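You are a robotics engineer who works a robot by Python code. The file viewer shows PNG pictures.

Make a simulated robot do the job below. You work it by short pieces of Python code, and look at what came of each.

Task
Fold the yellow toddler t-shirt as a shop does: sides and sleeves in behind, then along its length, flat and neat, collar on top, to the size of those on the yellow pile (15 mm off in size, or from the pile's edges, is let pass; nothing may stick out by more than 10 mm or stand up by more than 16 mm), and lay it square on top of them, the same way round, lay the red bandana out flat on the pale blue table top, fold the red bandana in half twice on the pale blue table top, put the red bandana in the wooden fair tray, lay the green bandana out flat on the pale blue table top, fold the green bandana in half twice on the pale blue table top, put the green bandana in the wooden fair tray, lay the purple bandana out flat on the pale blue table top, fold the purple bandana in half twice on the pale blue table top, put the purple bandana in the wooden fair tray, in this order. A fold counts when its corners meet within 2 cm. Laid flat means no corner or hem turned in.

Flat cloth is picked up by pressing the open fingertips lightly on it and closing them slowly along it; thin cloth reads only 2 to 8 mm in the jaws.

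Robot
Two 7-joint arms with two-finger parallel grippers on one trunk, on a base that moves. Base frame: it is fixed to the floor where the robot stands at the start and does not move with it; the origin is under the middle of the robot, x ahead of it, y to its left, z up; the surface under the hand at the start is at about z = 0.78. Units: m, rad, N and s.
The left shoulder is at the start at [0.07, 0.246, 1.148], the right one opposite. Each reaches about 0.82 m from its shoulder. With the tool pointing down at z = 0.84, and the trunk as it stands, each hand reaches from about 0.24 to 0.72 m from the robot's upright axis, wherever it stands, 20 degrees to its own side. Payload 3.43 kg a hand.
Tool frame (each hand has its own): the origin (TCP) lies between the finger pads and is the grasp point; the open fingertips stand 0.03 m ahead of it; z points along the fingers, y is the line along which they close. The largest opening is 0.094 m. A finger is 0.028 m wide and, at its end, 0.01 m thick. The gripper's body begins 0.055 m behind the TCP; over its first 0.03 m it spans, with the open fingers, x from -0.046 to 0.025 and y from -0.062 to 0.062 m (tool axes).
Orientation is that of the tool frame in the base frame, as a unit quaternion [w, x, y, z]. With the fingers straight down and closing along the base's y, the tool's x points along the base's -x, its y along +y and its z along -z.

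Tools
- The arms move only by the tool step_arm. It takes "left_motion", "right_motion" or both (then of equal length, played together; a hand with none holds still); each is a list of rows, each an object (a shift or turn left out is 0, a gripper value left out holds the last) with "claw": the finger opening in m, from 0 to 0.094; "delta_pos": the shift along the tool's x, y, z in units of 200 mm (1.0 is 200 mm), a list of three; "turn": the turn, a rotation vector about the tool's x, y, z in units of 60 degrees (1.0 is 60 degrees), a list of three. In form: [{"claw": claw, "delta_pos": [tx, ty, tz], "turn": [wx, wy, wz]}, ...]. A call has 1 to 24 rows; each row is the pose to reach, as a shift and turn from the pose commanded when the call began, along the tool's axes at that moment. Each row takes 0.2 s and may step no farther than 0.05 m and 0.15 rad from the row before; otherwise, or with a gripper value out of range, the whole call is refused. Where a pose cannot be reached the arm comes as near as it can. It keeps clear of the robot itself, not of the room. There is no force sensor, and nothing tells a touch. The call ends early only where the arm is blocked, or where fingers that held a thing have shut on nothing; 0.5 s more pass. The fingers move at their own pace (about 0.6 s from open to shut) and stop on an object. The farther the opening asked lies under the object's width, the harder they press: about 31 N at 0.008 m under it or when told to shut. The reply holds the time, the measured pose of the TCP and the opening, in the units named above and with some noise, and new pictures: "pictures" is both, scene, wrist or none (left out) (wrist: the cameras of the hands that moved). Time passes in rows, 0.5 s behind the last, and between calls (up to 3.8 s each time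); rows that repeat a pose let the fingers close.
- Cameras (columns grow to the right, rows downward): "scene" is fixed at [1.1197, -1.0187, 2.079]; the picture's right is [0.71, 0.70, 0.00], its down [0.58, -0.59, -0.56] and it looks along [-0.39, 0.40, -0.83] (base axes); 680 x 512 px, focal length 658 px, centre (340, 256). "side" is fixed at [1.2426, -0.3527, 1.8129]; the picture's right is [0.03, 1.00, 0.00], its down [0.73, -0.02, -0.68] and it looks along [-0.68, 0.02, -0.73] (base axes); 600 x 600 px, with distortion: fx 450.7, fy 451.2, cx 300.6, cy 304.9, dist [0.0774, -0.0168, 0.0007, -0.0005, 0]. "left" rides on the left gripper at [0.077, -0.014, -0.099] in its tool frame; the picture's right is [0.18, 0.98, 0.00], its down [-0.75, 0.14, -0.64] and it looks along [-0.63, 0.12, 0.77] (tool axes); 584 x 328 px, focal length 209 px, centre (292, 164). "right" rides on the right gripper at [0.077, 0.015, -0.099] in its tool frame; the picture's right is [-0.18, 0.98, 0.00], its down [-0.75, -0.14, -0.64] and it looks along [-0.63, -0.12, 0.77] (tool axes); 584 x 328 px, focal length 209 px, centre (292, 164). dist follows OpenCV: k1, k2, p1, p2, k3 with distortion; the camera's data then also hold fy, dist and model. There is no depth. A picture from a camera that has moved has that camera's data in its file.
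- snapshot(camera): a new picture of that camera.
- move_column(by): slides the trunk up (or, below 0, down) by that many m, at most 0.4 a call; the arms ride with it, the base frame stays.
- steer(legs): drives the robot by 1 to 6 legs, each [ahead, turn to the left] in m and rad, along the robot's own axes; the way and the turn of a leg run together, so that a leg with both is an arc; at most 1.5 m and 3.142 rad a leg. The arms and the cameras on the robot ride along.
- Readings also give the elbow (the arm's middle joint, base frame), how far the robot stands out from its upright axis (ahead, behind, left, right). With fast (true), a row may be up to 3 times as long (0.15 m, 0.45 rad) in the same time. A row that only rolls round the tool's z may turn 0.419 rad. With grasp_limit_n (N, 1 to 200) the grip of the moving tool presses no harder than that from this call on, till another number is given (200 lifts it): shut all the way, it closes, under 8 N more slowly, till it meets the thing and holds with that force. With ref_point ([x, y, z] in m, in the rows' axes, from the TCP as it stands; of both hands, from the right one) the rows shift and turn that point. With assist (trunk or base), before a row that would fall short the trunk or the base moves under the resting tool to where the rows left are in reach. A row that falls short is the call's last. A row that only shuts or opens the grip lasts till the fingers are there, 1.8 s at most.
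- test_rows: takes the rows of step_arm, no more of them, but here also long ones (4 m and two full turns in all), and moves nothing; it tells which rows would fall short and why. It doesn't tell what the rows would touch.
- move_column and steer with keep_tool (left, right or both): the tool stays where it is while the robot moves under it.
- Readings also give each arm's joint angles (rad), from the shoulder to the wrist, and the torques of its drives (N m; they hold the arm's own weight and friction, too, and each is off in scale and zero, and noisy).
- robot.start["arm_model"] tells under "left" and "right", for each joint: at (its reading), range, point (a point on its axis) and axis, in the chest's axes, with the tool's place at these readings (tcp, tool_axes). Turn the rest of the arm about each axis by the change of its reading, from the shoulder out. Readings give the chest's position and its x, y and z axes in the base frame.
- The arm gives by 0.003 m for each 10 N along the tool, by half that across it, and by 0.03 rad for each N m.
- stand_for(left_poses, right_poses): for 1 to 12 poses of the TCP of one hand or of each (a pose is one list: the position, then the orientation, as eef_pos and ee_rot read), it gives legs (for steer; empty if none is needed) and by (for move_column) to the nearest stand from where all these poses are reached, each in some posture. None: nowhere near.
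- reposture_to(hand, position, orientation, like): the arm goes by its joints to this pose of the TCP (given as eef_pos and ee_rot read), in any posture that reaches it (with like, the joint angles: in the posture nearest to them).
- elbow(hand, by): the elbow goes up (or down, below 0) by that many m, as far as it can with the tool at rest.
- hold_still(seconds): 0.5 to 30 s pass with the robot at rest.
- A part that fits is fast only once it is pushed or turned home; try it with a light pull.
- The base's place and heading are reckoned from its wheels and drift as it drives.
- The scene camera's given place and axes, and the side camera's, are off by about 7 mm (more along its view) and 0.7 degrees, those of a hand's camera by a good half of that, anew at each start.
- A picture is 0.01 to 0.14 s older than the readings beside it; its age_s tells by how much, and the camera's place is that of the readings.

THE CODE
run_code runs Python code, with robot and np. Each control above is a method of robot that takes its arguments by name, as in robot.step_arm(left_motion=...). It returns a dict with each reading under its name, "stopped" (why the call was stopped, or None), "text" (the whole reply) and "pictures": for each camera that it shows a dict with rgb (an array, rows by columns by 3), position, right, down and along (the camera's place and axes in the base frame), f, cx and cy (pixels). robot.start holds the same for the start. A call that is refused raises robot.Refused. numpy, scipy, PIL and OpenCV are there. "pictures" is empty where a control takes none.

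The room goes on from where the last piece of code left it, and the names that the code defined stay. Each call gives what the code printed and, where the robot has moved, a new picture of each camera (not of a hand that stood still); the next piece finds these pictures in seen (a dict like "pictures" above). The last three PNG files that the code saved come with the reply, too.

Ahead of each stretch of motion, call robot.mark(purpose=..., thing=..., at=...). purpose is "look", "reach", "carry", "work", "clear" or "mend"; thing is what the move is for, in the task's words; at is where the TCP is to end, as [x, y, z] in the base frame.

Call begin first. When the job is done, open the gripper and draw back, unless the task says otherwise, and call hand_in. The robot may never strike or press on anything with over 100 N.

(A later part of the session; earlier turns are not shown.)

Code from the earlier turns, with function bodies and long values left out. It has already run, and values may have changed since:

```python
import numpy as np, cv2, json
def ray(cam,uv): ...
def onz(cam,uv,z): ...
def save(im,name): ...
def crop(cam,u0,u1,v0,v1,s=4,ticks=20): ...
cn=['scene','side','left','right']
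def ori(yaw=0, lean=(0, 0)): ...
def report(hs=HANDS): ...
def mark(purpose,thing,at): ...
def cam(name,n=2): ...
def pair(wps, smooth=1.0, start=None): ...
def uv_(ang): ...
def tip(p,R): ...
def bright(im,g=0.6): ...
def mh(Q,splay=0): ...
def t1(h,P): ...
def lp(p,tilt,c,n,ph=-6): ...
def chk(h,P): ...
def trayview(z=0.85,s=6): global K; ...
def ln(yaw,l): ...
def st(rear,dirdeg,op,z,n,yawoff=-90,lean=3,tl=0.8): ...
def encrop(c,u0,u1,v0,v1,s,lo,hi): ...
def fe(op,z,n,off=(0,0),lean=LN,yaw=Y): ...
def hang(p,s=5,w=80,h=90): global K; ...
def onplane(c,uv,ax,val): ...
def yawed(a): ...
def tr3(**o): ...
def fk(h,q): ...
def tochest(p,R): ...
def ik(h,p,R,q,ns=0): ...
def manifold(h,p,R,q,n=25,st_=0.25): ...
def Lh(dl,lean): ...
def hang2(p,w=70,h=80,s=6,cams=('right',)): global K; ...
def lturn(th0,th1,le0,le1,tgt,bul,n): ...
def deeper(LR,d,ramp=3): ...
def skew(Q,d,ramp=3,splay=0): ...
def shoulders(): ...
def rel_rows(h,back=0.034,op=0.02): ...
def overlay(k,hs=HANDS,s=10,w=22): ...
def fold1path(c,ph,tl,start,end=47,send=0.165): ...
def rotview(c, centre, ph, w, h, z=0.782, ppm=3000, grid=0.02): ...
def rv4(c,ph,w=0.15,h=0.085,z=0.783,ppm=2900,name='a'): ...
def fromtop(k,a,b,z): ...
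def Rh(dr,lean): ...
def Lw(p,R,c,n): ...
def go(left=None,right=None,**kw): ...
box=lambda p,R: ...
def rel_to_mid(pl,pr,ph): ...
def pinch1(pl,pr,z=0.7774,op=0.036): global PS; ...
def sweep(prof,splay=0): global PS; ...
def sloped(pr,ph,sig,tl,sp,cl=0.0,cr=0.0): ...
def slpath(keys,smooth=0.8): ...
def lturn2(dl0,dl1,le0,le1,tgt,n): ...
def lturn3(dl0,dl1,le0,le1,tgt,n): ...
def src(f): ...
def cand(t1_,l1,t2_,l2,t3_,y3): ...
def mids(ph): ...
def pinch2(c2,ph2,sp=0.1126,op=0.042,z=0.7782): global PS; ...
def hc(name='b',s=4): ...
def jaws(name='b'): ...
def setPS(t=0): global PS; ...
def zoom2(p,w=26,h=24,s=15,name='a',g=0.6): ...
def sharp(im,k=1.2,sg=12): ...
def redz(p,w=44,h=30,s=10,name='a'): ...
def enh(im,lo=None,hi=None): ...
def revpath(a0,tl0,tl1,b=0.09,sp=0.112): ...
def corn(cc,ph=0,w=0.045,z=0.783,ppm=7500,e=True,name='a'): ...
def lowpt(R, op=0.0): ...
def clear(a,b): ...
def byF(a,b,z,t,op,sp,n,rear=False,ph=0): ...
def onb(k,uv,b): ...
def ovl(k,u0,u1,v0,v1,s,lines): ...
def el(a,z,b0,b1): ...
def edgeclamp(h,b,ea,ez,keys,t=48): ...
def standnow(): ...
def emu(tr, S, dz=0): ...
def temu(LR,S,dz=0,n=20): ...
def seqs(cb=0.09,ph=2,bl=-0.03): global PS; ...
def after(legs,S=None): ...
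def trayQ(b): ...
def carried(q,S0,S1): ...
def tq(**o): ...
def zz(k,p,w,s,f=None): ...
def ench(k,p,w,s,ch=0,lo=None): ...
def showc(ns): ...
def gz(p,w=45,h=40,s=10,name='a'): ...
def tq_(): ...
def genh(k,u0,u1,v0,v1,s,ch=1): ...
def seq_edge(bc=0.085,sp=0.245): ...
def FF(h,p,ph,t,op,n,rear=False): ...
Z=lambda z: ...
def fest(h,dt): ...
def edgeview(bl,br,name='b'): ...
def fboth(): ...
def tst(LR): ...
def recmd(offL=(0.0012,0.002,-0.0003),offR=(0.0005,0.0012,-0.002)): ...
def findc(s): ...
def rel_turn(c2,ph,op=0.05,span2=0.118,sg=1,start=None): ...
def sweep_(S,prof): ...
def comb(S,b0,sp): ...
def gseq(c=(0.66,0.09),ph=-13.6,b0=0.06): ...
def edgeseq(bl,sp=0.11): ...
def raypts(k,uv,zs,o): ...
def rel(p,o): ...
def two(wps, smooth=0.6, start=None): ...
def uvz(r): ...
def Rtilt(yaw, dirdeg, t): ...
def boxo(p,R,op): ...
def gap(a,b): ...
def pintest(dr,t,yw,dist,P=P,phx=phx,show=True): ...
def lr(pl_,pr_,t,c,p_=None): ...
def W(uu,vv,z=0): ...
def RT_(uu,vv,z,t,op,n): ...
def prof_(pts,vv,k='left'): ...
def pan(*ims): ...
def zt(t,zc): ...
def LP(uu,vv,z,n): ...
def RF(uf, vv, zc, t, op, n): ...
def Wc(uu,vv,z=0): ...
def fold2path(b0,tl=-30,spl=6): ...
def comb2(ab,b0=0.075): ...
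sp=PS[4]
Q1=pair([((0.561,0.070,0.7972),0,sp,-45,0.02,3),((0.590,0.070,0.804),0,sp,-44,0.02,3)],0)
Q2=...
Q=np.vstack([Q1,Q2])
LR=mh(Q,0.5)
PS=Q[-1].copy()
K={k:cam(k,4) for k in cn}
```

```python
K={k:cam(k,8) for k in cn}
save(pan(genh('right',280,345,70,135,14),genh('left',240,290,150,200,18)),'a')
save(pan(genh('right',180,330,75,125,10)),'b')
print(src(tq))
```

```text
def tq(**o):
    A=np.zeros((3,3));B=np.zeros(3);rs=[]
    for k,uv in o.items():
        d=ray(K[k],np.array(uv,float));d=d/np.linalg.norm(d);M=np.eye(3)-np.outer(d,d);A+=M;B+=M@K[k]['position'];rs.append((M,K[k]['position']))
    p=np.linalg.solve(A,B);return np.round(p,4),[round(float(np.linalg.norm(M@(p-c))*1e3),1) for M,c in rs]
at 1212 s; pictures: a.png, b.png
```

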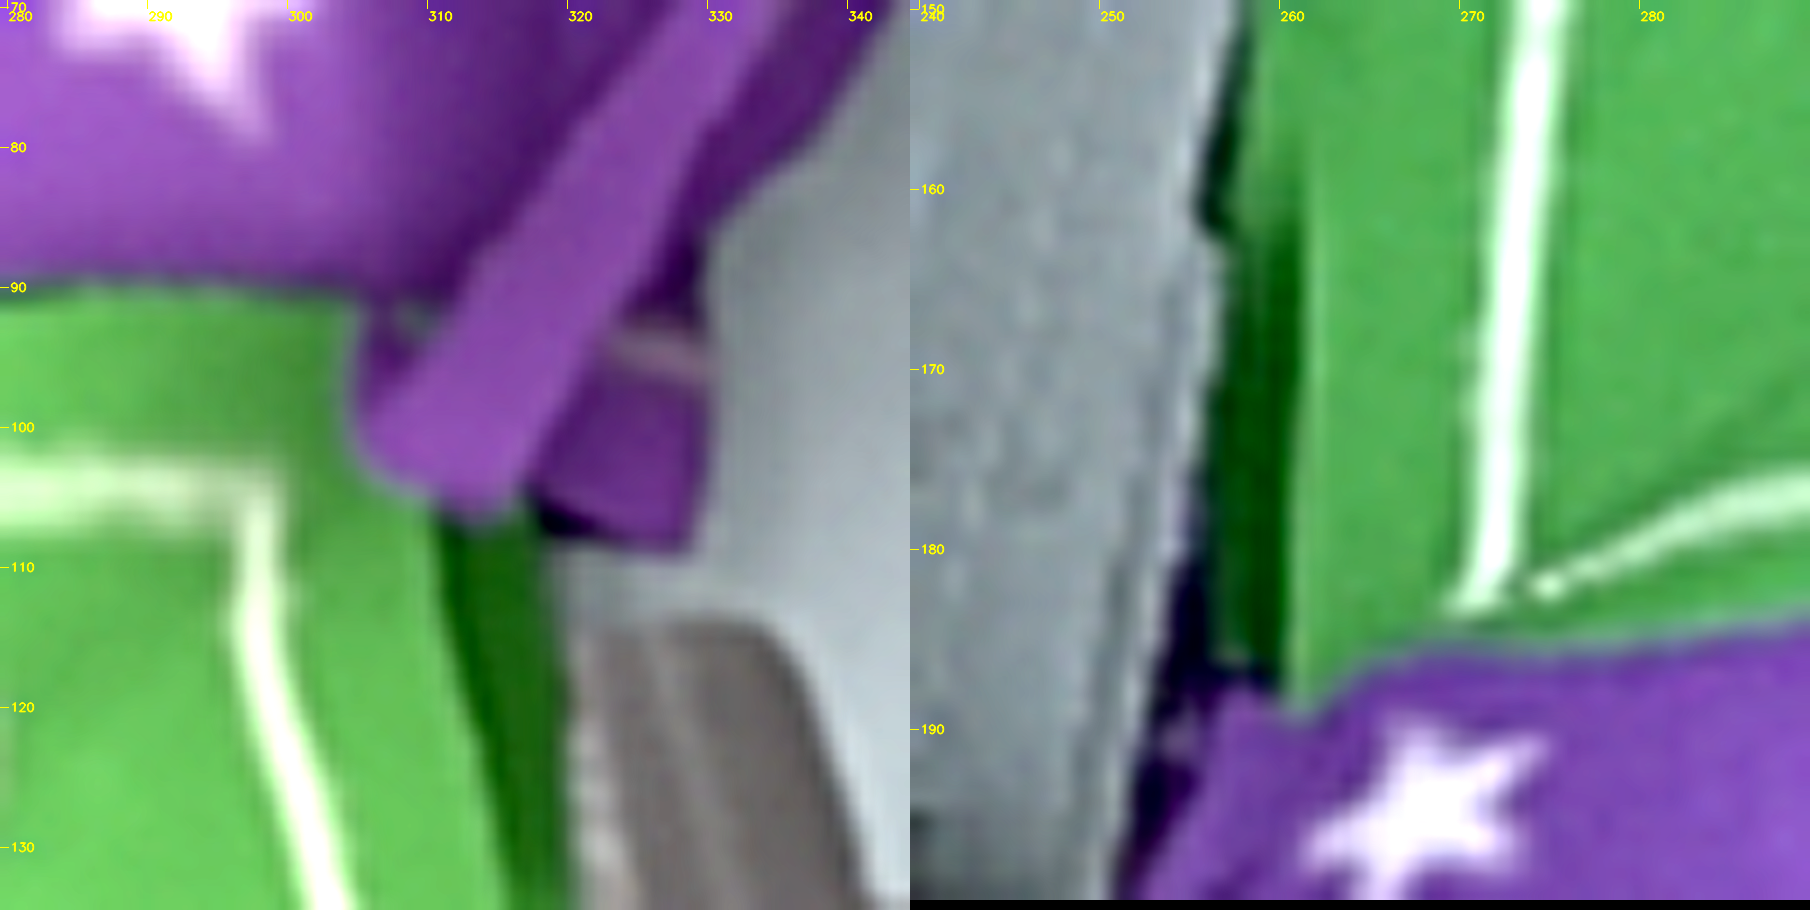

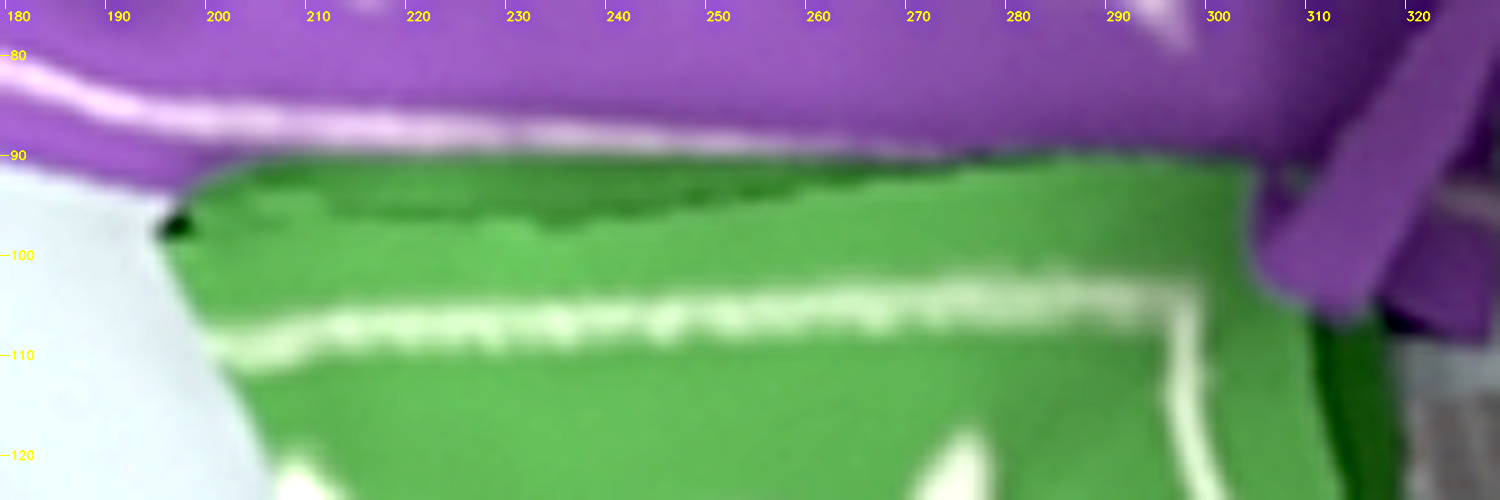

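```python
print('stripe corner',tq(left=(271.5,183.3),right=(298,104),side=(352.5,337.5),scene=(387.2,187.8)),tq(left=(271.5,183.3),right=(298,104)))
print('near-left corner top',tq(left=(269.5,89.5),right=(322.5,193),side=(395.2,344.7),scene=(426.7,169.3)))
print('J left ray',[np.round(onz(K['left'],np.array((261,189.5)),z),4) for z in(0.785,0.79,0.795,0.80,0.805)])
print('J right ray',[np.round(onz(K['right'],np.array((309,94)),z),4) for z in(0.785,0.79,0.795,0.80,0.805)])
print('low left ray',[np.round(onz(K['left'],np.array((255.5,186.3)),z),4) for z in(0.782,0.785,0.79,0.795)])
print('low right ray',[np.round(onz(K['right'],np.array((318,105)),z),4) for z in(0.782,0.785,0.79,0.795)])
print('purple tip',[np.round(onz(K['right'],np.array((328.5,108.5)),z),4) for z in(0.781,0.785,0.79)])
print('purple fold',tq(left=(257,187.5),right=(313,106.5)))
print(K['left']['position'],K['right']['position'])
save(pan(genh('left',245,300,80,135,15),genh('right',295,340,150,200,16)),'a')
```

```text
stripe corner (array([0.4606, 0.0156, 0.791 ]), [4.3, 2.3, 1.1, 1.6]) (array([0.4621, 0.0164, 0.7888]), [2.9, 2.9])
near-left corner top (array([0.4435, 0.1359, 0.7936]), [3.4, 1.3, 1.4, 1.6])
J left ray [array([0.4538, 0.0012, 0.785 ]), array([0.4521, 0.0069, 0.79  ]), array([0.4505, 0.0126, 0.795 ]), array([0.4489, 0.0183, 0.8   ]), array([0.4472, 0.024 , 0.805 ])]
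J right ray [array([0.4483, 0.008 , 0.785 ]), array([0.4467, 0.0059, 0.79  ]), array([0.4451, 0.0038, 0.795 ]), array([0.4435, 0.0017, 0.8   ]), array([ 4.419e-01, -4.000e-04,  8.050e-01])]
low left ray [array([0.4468, 0.0052, 0.782 ]), array([0.4459, 0.0085, 0.785 ]), array([0.4445, 0.014 , 0.79  ]), array([0.4431, 0.0195, 0.795 ])]
low right ray [array([0.4416, 0.0204, 0.782 ]), array([0.4408, 0.019 , 0.785 ]), array([0.4394, 0.0165, 0.79  ]), array([0.438 , 0.0141, 0.795 ])]
purple tip [array([0.4319, 0.0246, 0.781 ]), array([0.431 , 0.0226, 0.785 ]), array([0.4299, 0.0201, 0.79  ])]
purple fold (array([0.4443, 0.0162, 0.7939]), [1.1, 1.1])
[0.39477036 0.20665782 0.96523205] [ 0.39129432 -0.06821572  0.96462742]
at 1212 s; pictures: a.png
```

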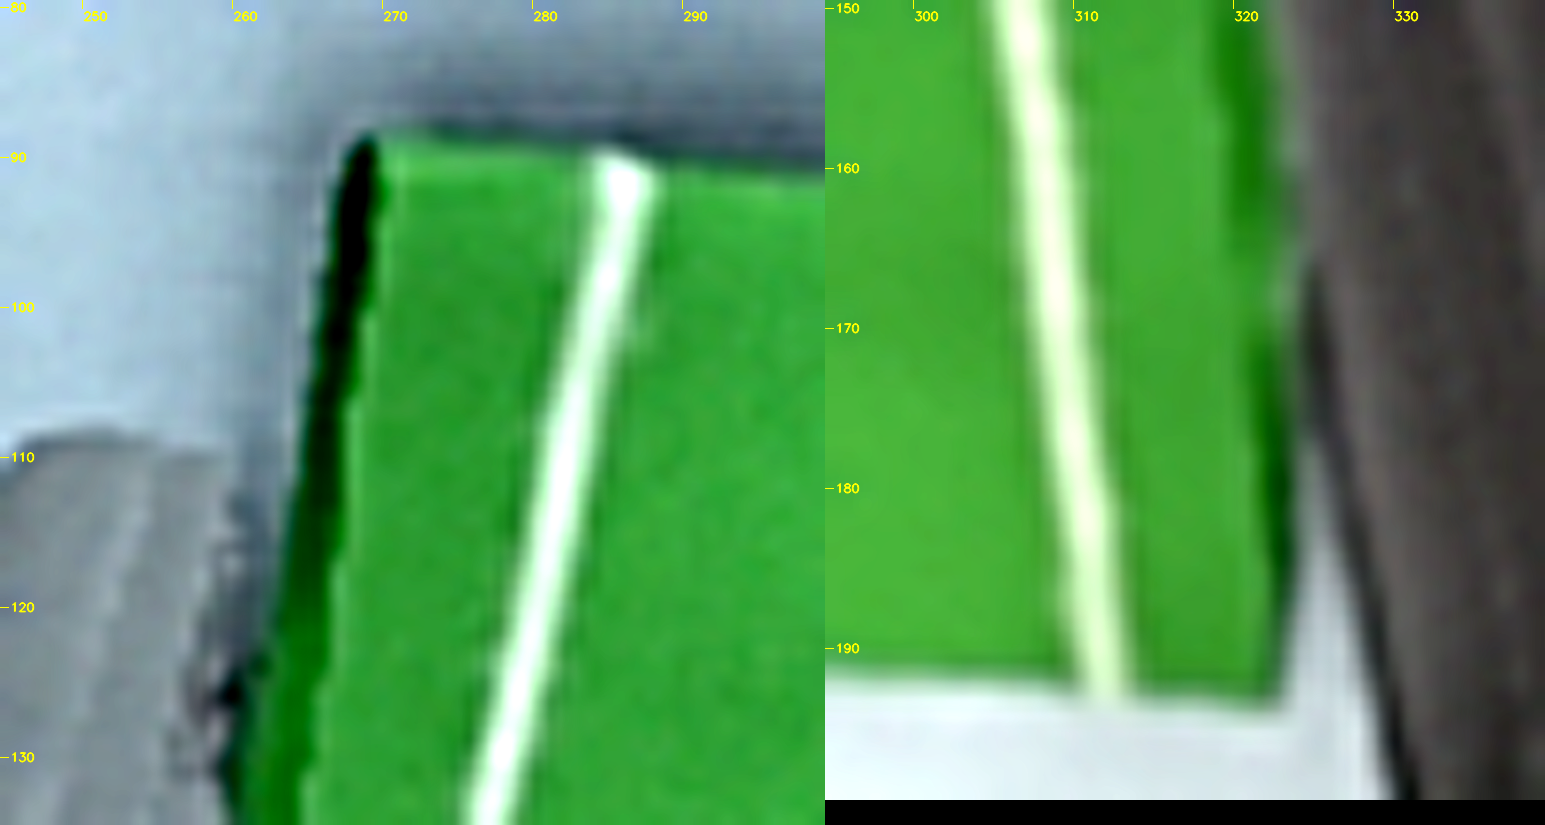

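```python
bc=0.069;sp=0.111;aF=0.475
Qa=pair([byF(aF,bc,0.806,-4,0.056,sp,5),byF(aF,bc,0.79,-4,0.056,sp,2)],0.5)
Qb=pair([byF(aF,bc,0.7818,-4,0.056,sp,2),byF(aF,bc,0.7818,-4,0.056,sp,1),byF(0.4065,bc,0.7818,-4,0.056,sp,10),byF(0.4065,bc,0.7818,-4,0.056,sp,1),byF(0.4075,bc,0.796,0,0.056,sp,2),byF(0.408,bc,0.802,48,0.056,sp,8)],0,start=Qa[-1])
Q=np.vstack([Qa,Qb]);LR=mh(Q,0.5);print(chk('left',LR[0]),chk('right',LR[1]));print(tst(LR))
```

```text
[0.009 0.105] [0.009 0.105]
every row is in reach
at 1212 s; pictures: scene, side
```

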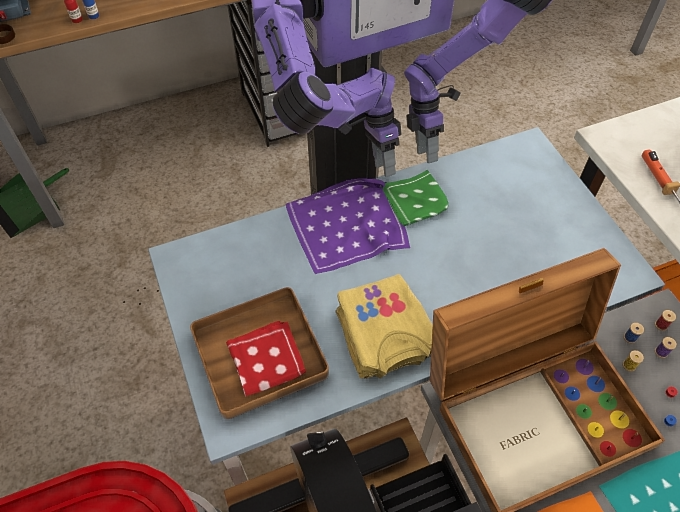

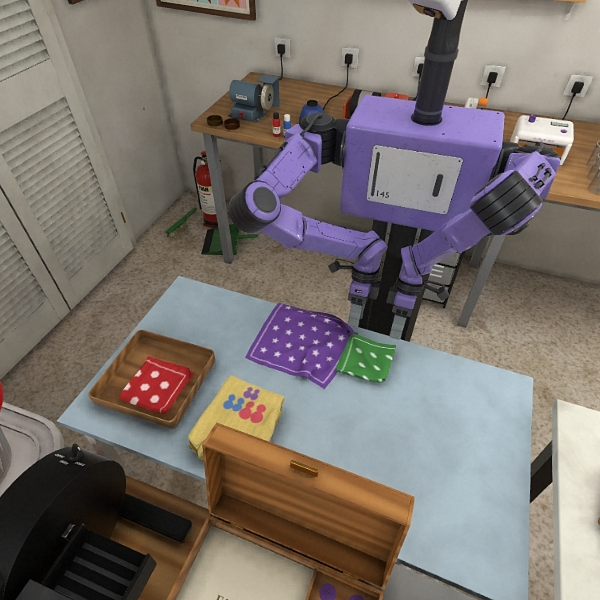

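```python
Qb=pair([byF(aF,bc,0.7818,-4,0.056,sp,2),byF(aF,bc,0.7818,-4,0.056,sp,1),byF(0.4065,bc,0.7818,-4,0.056,sp,10),byF(0.4065,bc,0.7818,-4,0.056,sp,1),byF(0.4075,bc,0.796,0,0.066,sp,2),byF(0.406,bc,0.803,48,0.074,sp,8)],0,start=Qa[-1])
Q=np.vstack([Qa,Qb]);LR=mh(Q,0.5);r=tst(LR);print(r)
if 'every' in r:
    mark('reach','green bandana',LR[1][-1][0]);go(*LR);PS=Q[-1].copy()
    K={k:cam(k,6) for k in cn}
    save(pan(genh('left',220,360,60,190,7),genh('right',220,360,60,190,7)),'b');rv4((0.43,0.06),0,w=0.10,h=0.09,z=0.783,ppm=3600)
```

```text
every row is in reach
left at [0.3614 0.1255 0.7935] off mm [ 2.4  0.7 -2.1] rot [ 0.001 -0.007  0.005] grip 0.0722 q [ 1.06 -0.2   0.46  2.   -2.01 -2.37  2.08]
right at [0.3602 0.0106 0.7921] off mm [ 1.2 -2.7 -3.5] rot [ 0.    -0.011  0.019] grip 0.0725 q [ 0.92  0.02  0.58  1.99 -2.13 -2.5   2.  ]
at 1220 s; pictures: scene, right, left, side, b.png, a.png
```

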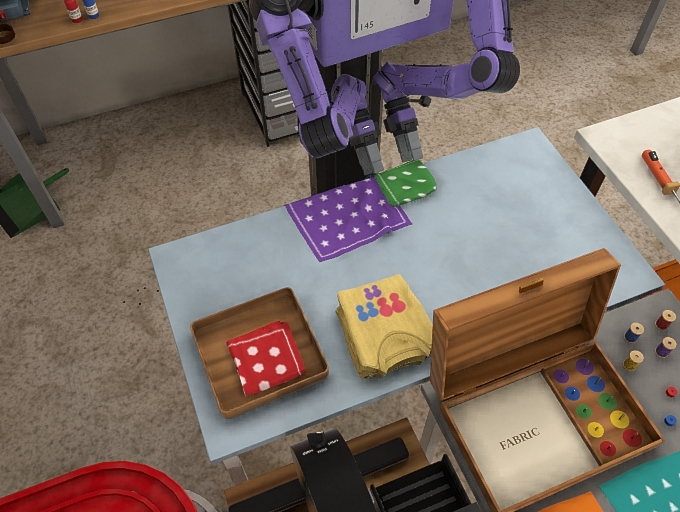

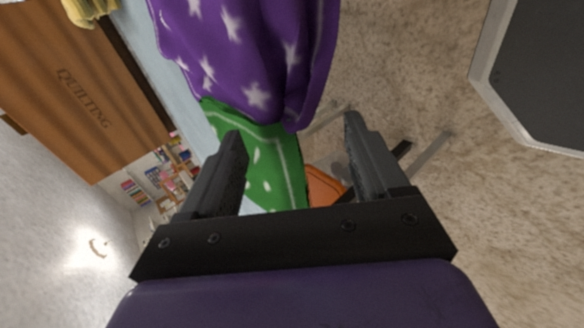

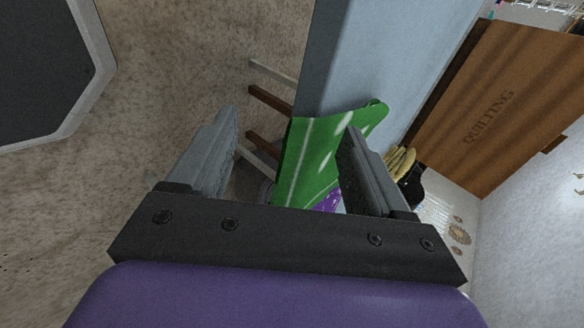

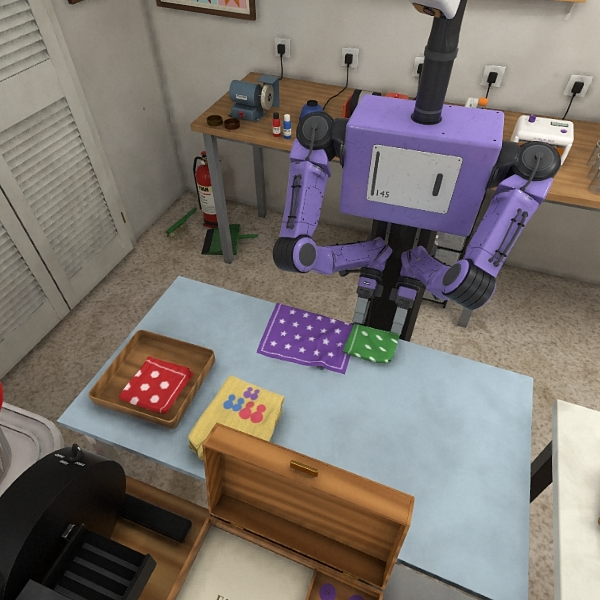

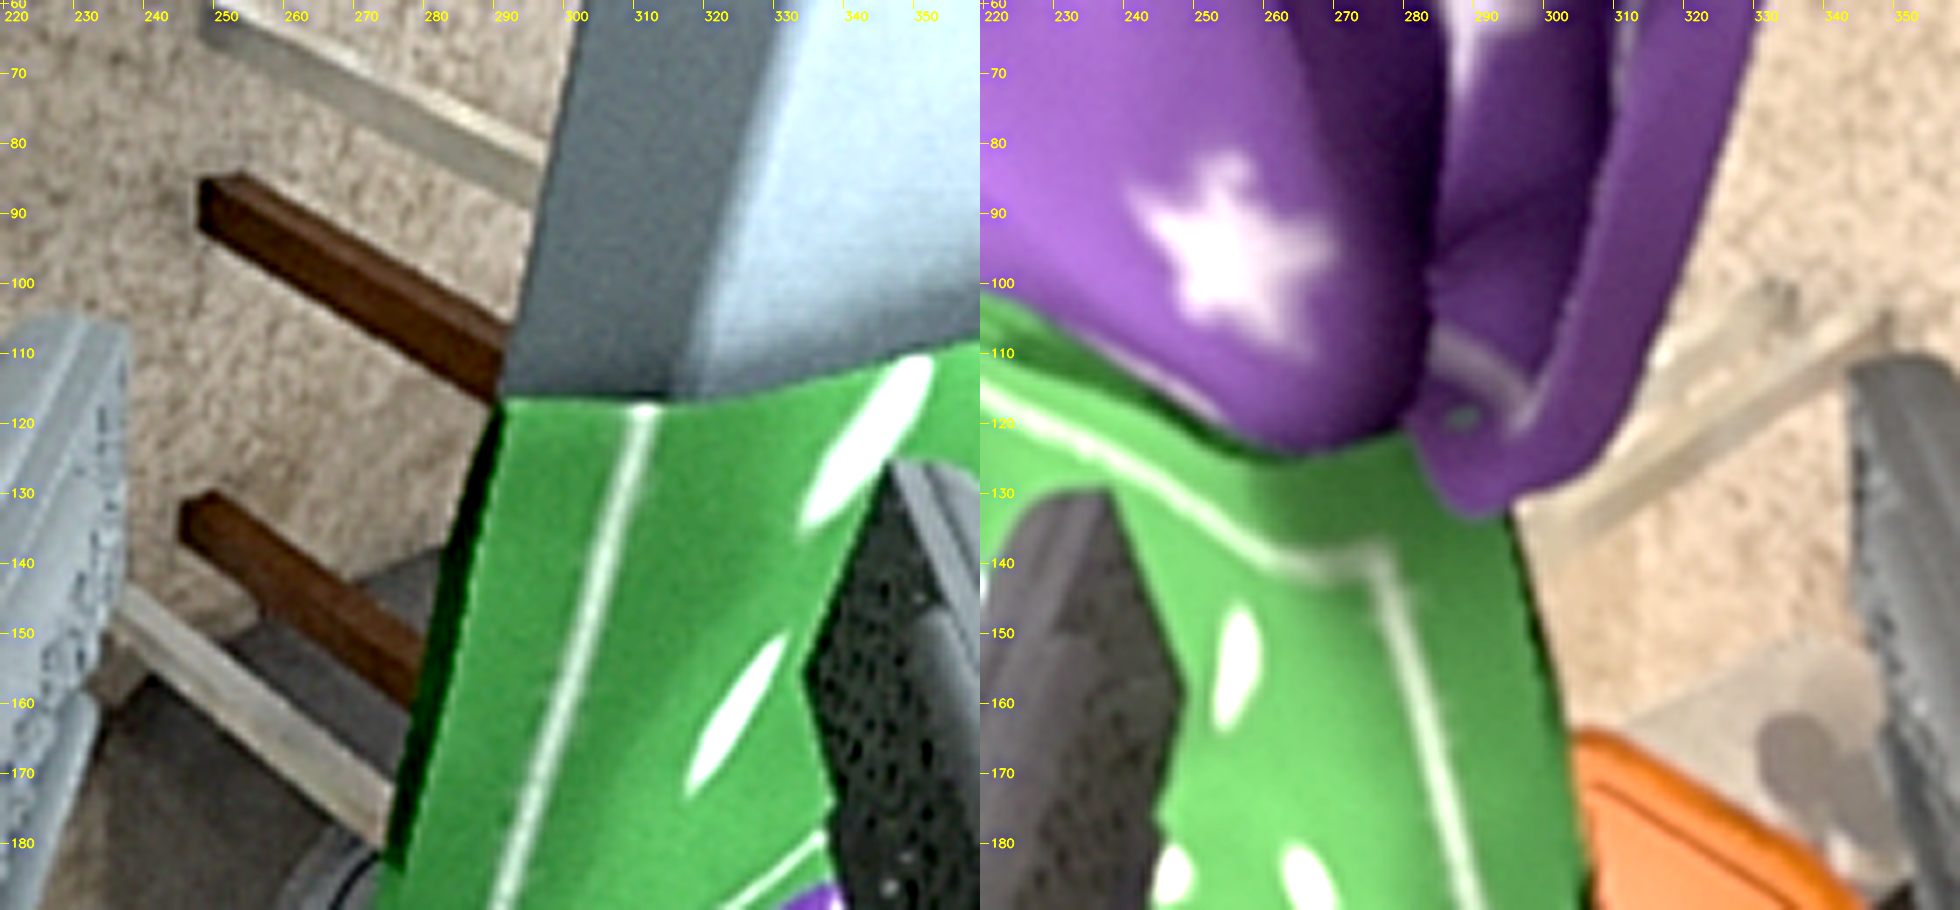

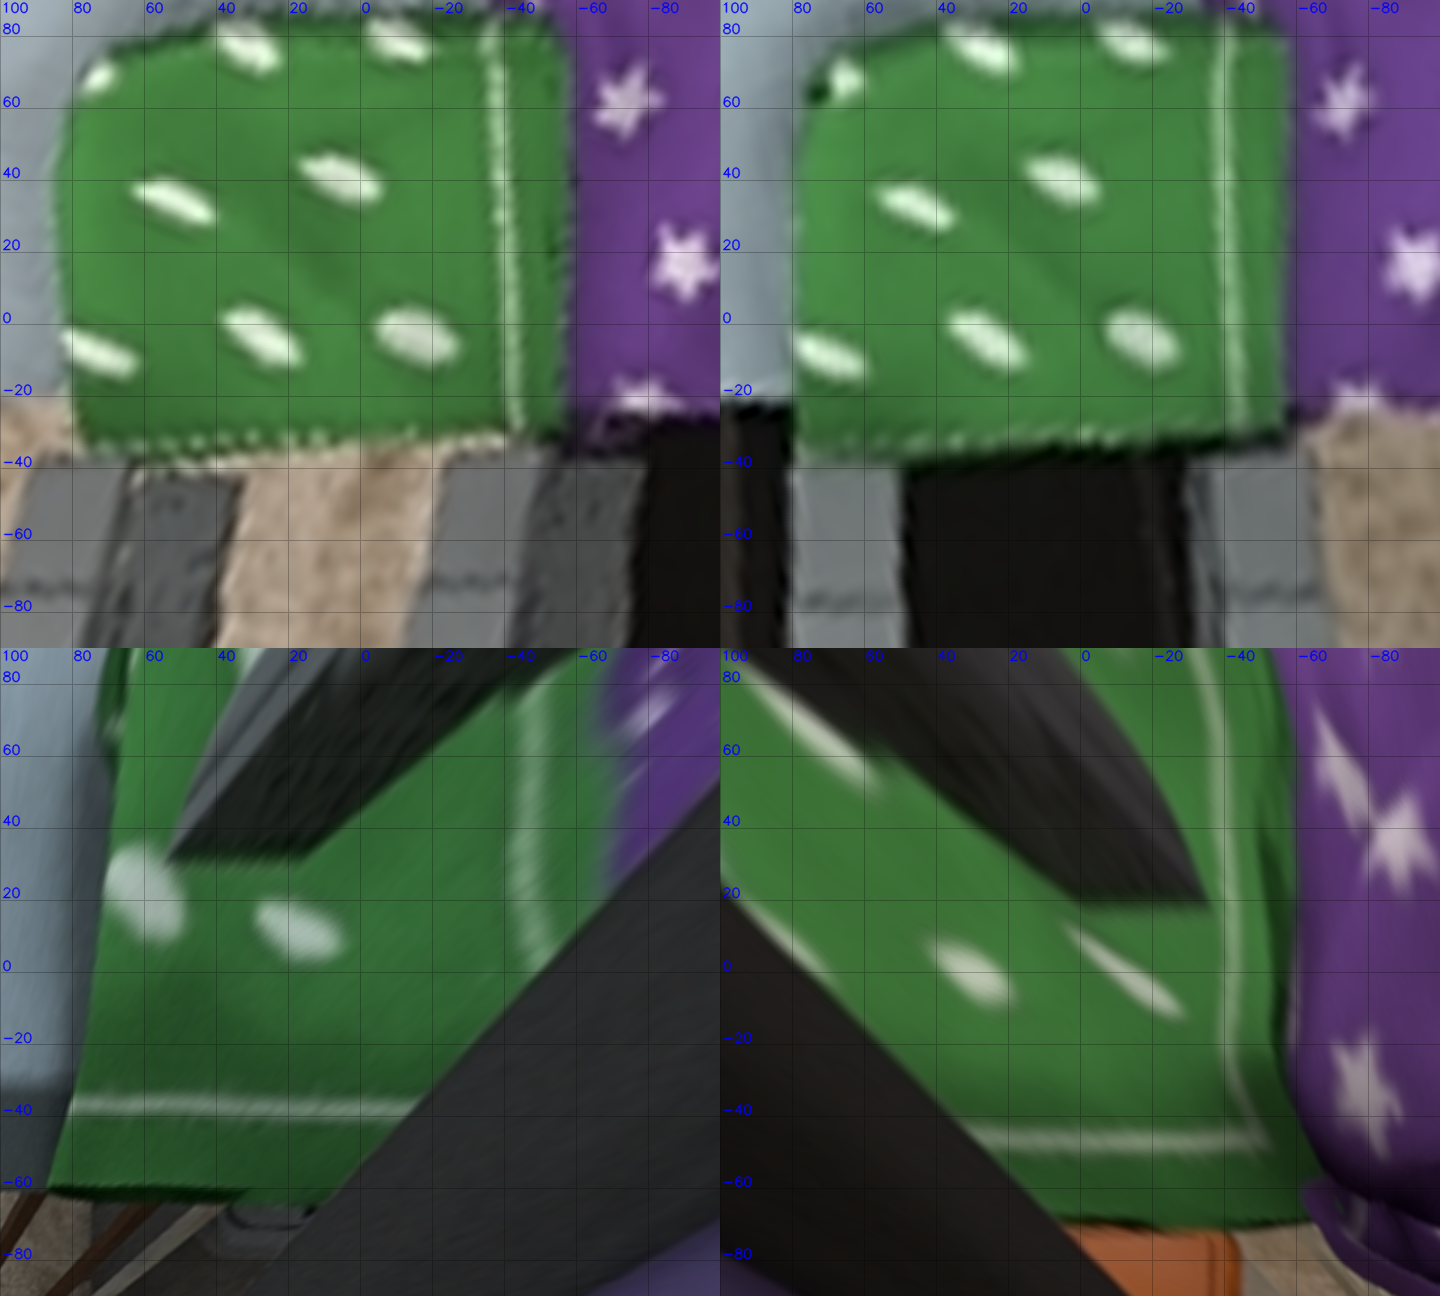

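```python
K={k:cam(k,12) for k in cn}
def gen2(k,u0,u1,v0,v1,s,g=0.5):
    c=dict(K[k]);r=c['rgb'].astype(float);c['rgb']=(np.clip(r/140,0,1)**g*255).astype(np.uint8);return crop(c,u0,u1,v0,v1,s,10)
save(pan(gen2('left',275,335,100,150,16),gen2('left',340,400,85,135,16)),'a')
save(pan(gen2('right',195,315,90,150,14)),'b')
def onb(k,uv,b):
    r=ray(K[k],np.array(uv,float));P0=K[k]['position'];return np.round(P0+r*(b-P0[1])/r[1],4)
print(onb('left',(291,117),0.136),onb('left',(311,118),0.136),onb('left',(297,116),0.133))
print(onb('right',(276.5,139),0.016),onb('right',(289,119),0.005),onb('right',(291,133),0.016))
```

```text
[0.3874 0.136  0.7695] [0.3999 0.136  0.7779] [0.3976 0.133  0.7672]
[0.3936 0.016  0.7775] [0.3918 0.005  0.7638] [0.3905 0.016  0.7654]
at 1220 s; pictures: a.png, b.png
```

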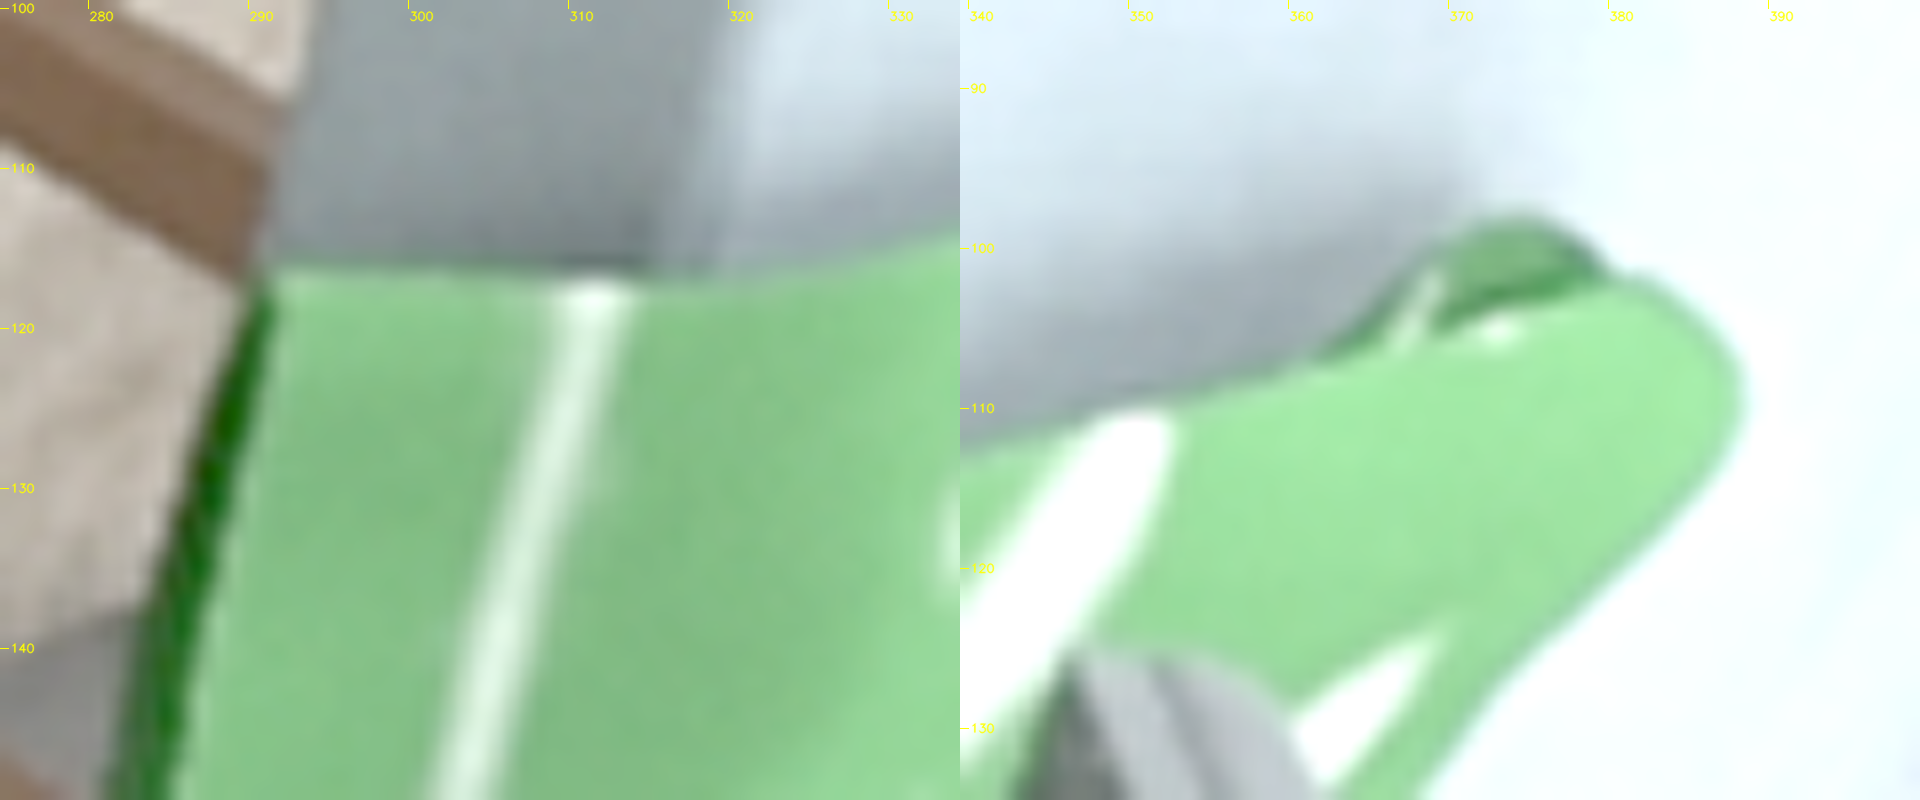

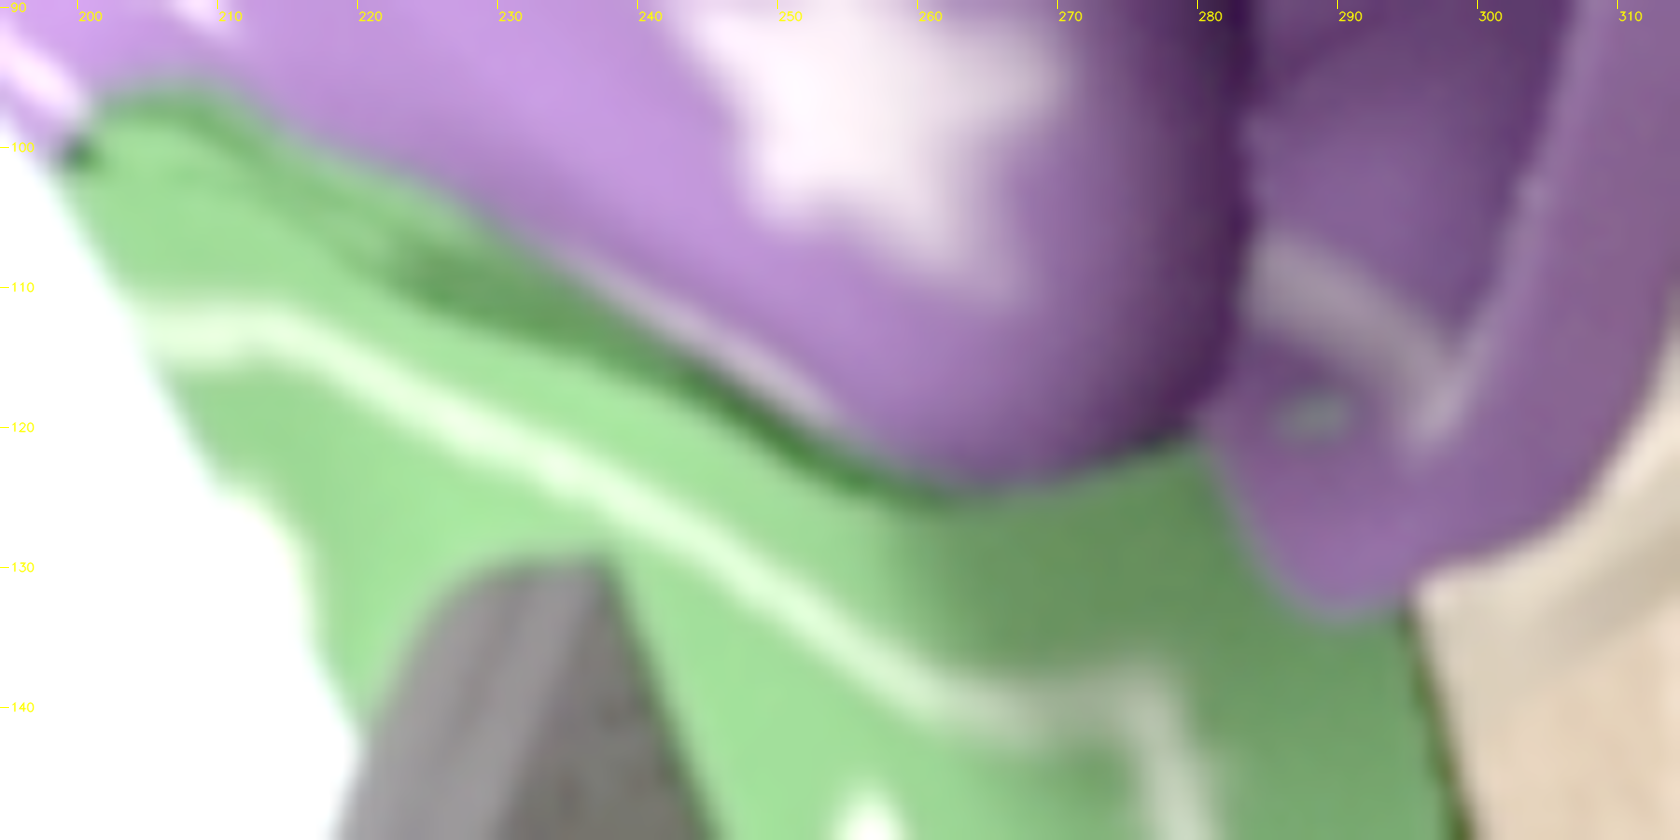

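```python
Lp=edgeclamp('left',0.1262,0.4046,0.7804,[(-0.018,-0.03,0.066,3),(-0.0075,-0.025,0.056,3),(-0.007,-0.012,0.036,3),(-0.0038,0.0,0.016,4),(-0.003,0.002,0.0,3),(-0.003,0.002,0.0,1)])
Rp=edgeclamp('right',0.0200,0.402,0.7807,[(-0.020,-0.040,0.084,3),(-0.006,-0.033,0.072,3),(-0.006,-0.013,0.04,3),(-0.0035,0.0,0.02,4),(-0.002,0.003,0.0,3),(-0.002,0.003,0.0,1)])
r=tst((Lp,Rp));print(r,gap(Lp[-1],Rp[-1]),gap(Lp[2],Rp[2]))
if 'every' in r:
    mark('reach','green bandana',Rp[-1][0]);go(Lp,Rp)
    K={k:cam(k,6) for k in cn}
    save(pan(genh('left',240,350,80,180,8),genh('right',240,350,80,180,8)),'b');rv4((0.43,0.06),0,w=0.10,h=0.09,z=0.783,ppm=3600)
```

```text
every row is in reach 0.016 0.016
left at [0.3821 0.1271 0.801 ] off mm [ 2.8  0.6 -1.5] rot [-0.001 -0.01   0.004] grip 0.0064 q [ 1.14 -0.2   0.47  2.03 -2.03 -2.29  2.05]
right at [0.3783 0.0179 0.8007] off mm [ 0.6 -1.8 -3.1] rot [-0.001 -0.01   0.018] grip 0.0104 q [ 0.99 -0.    0.59  2.01 -2.11 -2.44  1.97]
at 1223 s; pictures: scene, right, left, side, b.png, a.png
```

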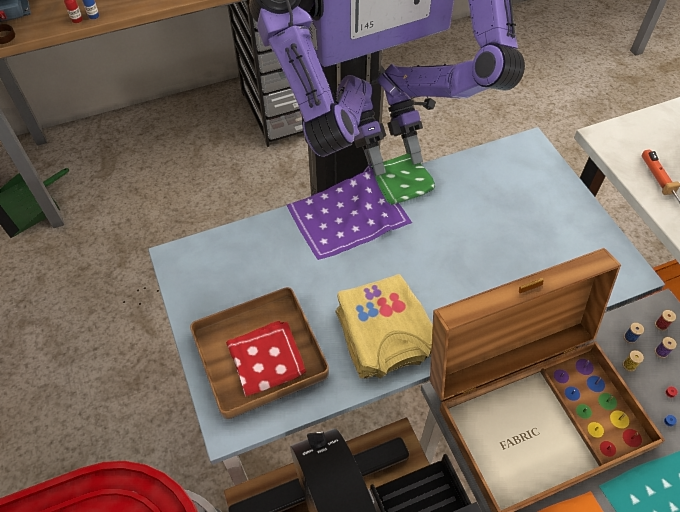

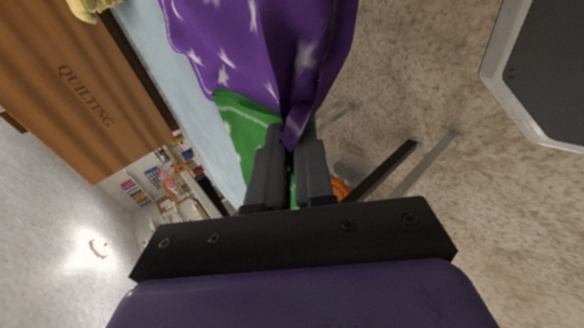

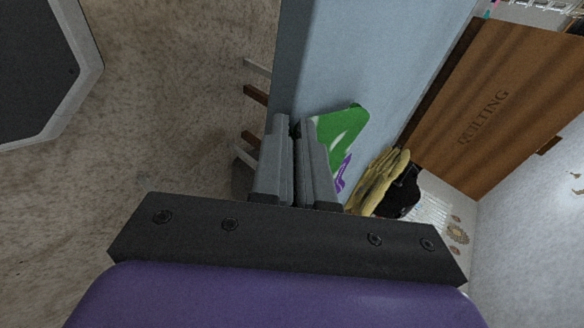

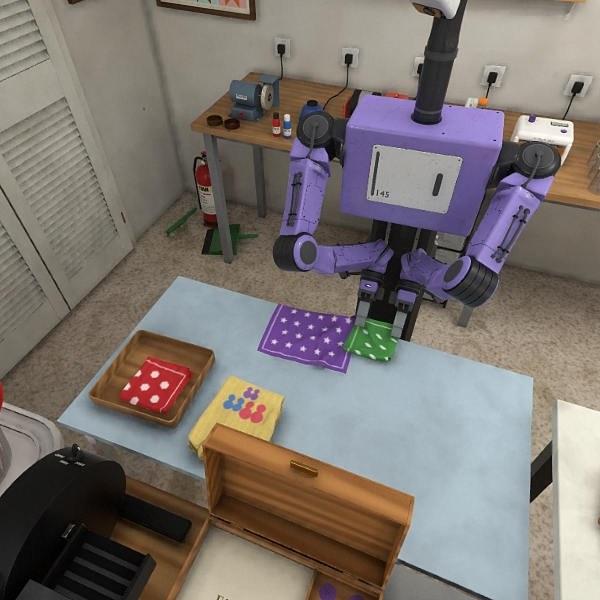

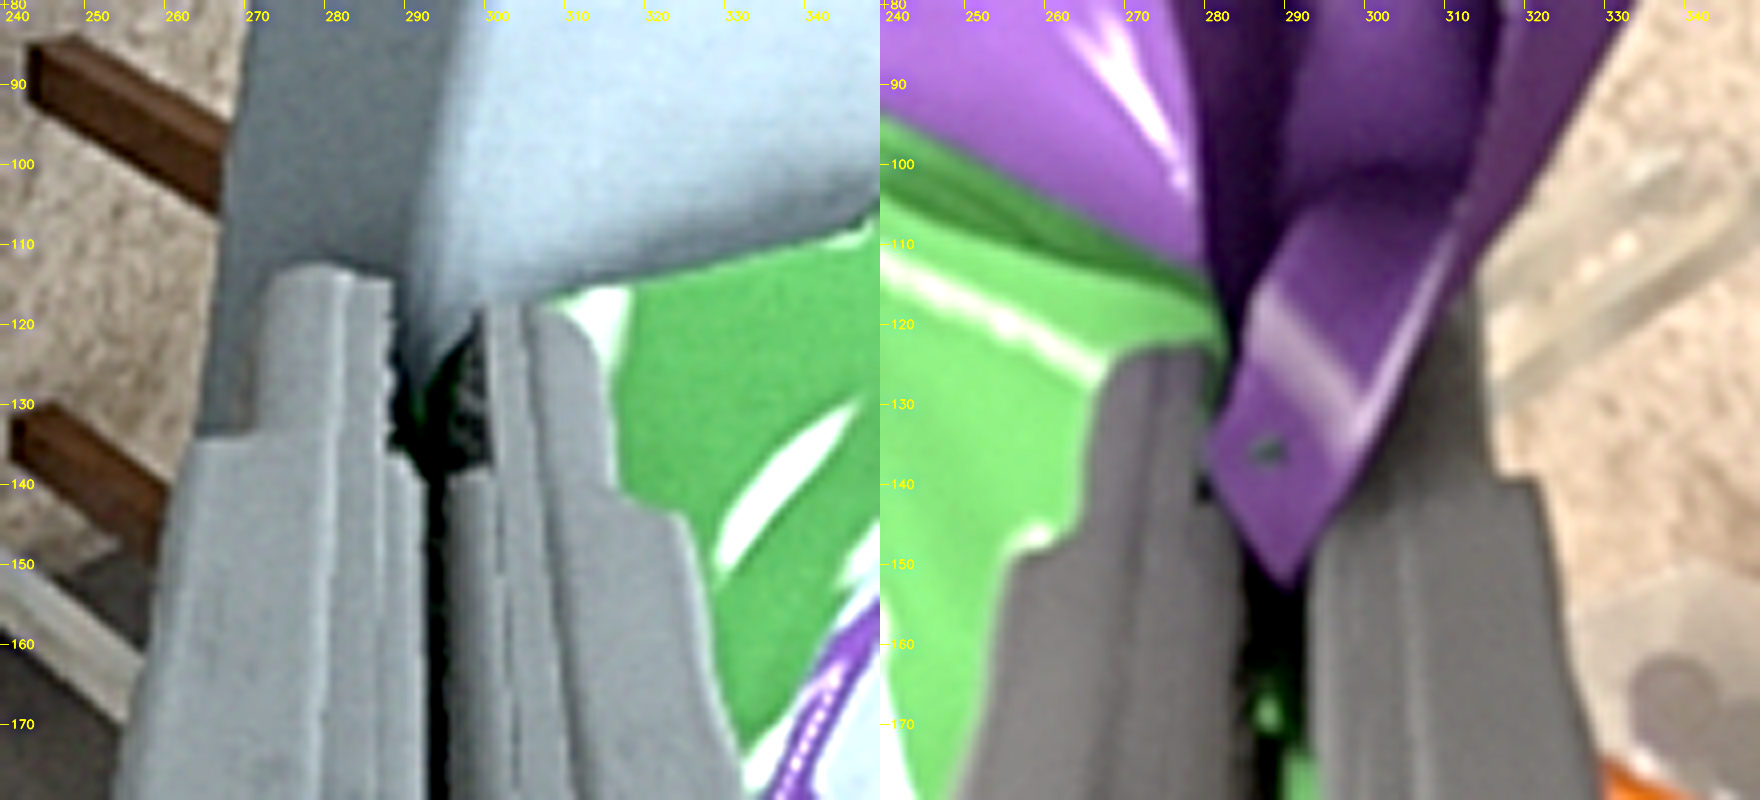

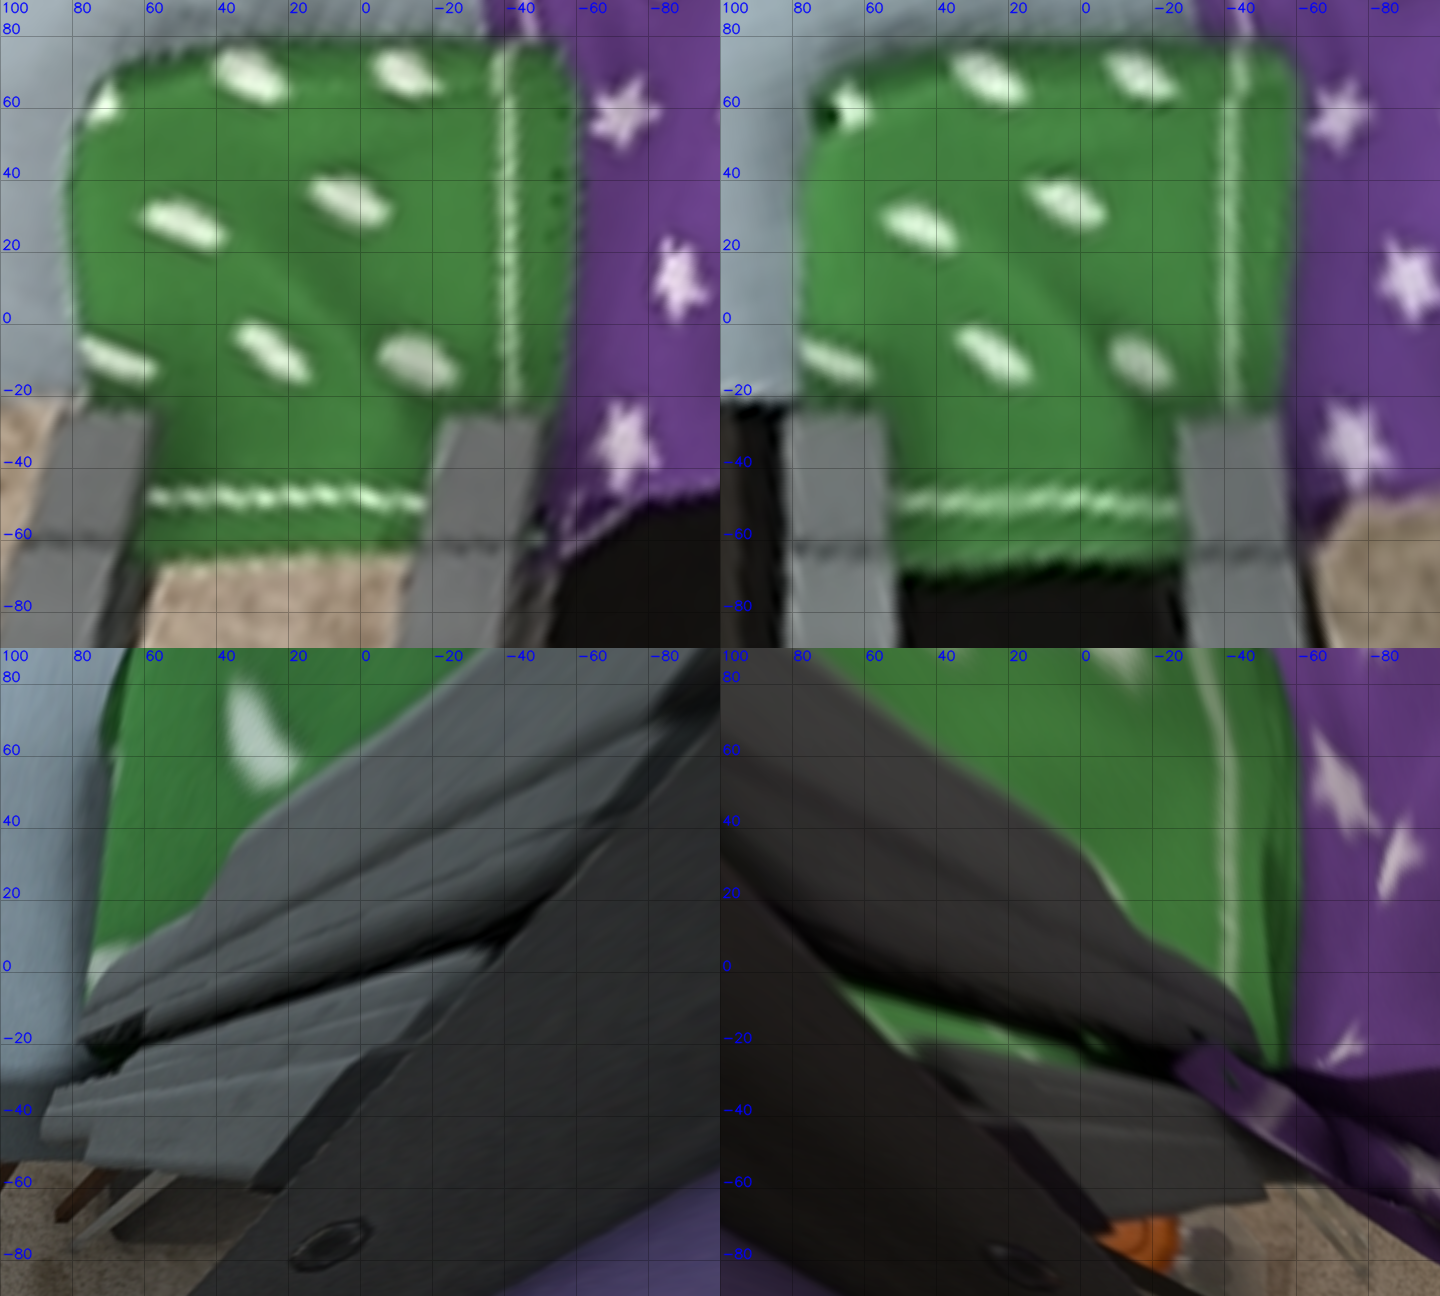

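```python
print(src(showc));print(src(findc))
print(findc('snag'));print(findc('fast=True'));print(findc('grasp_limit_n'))
report()
```

```text
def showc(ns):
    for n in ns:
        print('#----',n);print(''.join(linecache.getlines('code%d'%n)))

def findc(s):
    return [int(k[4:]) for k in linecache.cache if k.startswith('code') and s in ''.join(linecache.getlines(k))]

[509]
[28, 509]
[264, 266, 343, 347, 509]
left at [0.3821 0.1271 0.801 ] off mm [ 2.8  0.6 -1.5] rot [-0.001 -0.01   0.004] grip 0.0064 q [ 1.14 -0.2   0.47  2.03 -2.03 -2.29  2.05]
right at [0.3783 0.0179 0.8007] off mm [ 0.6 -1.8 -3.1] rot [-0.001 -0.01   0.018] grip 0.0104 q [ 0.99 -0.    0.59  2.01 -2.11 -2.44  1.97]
at 1223 s; pictures: none, as the robot has not moved
```

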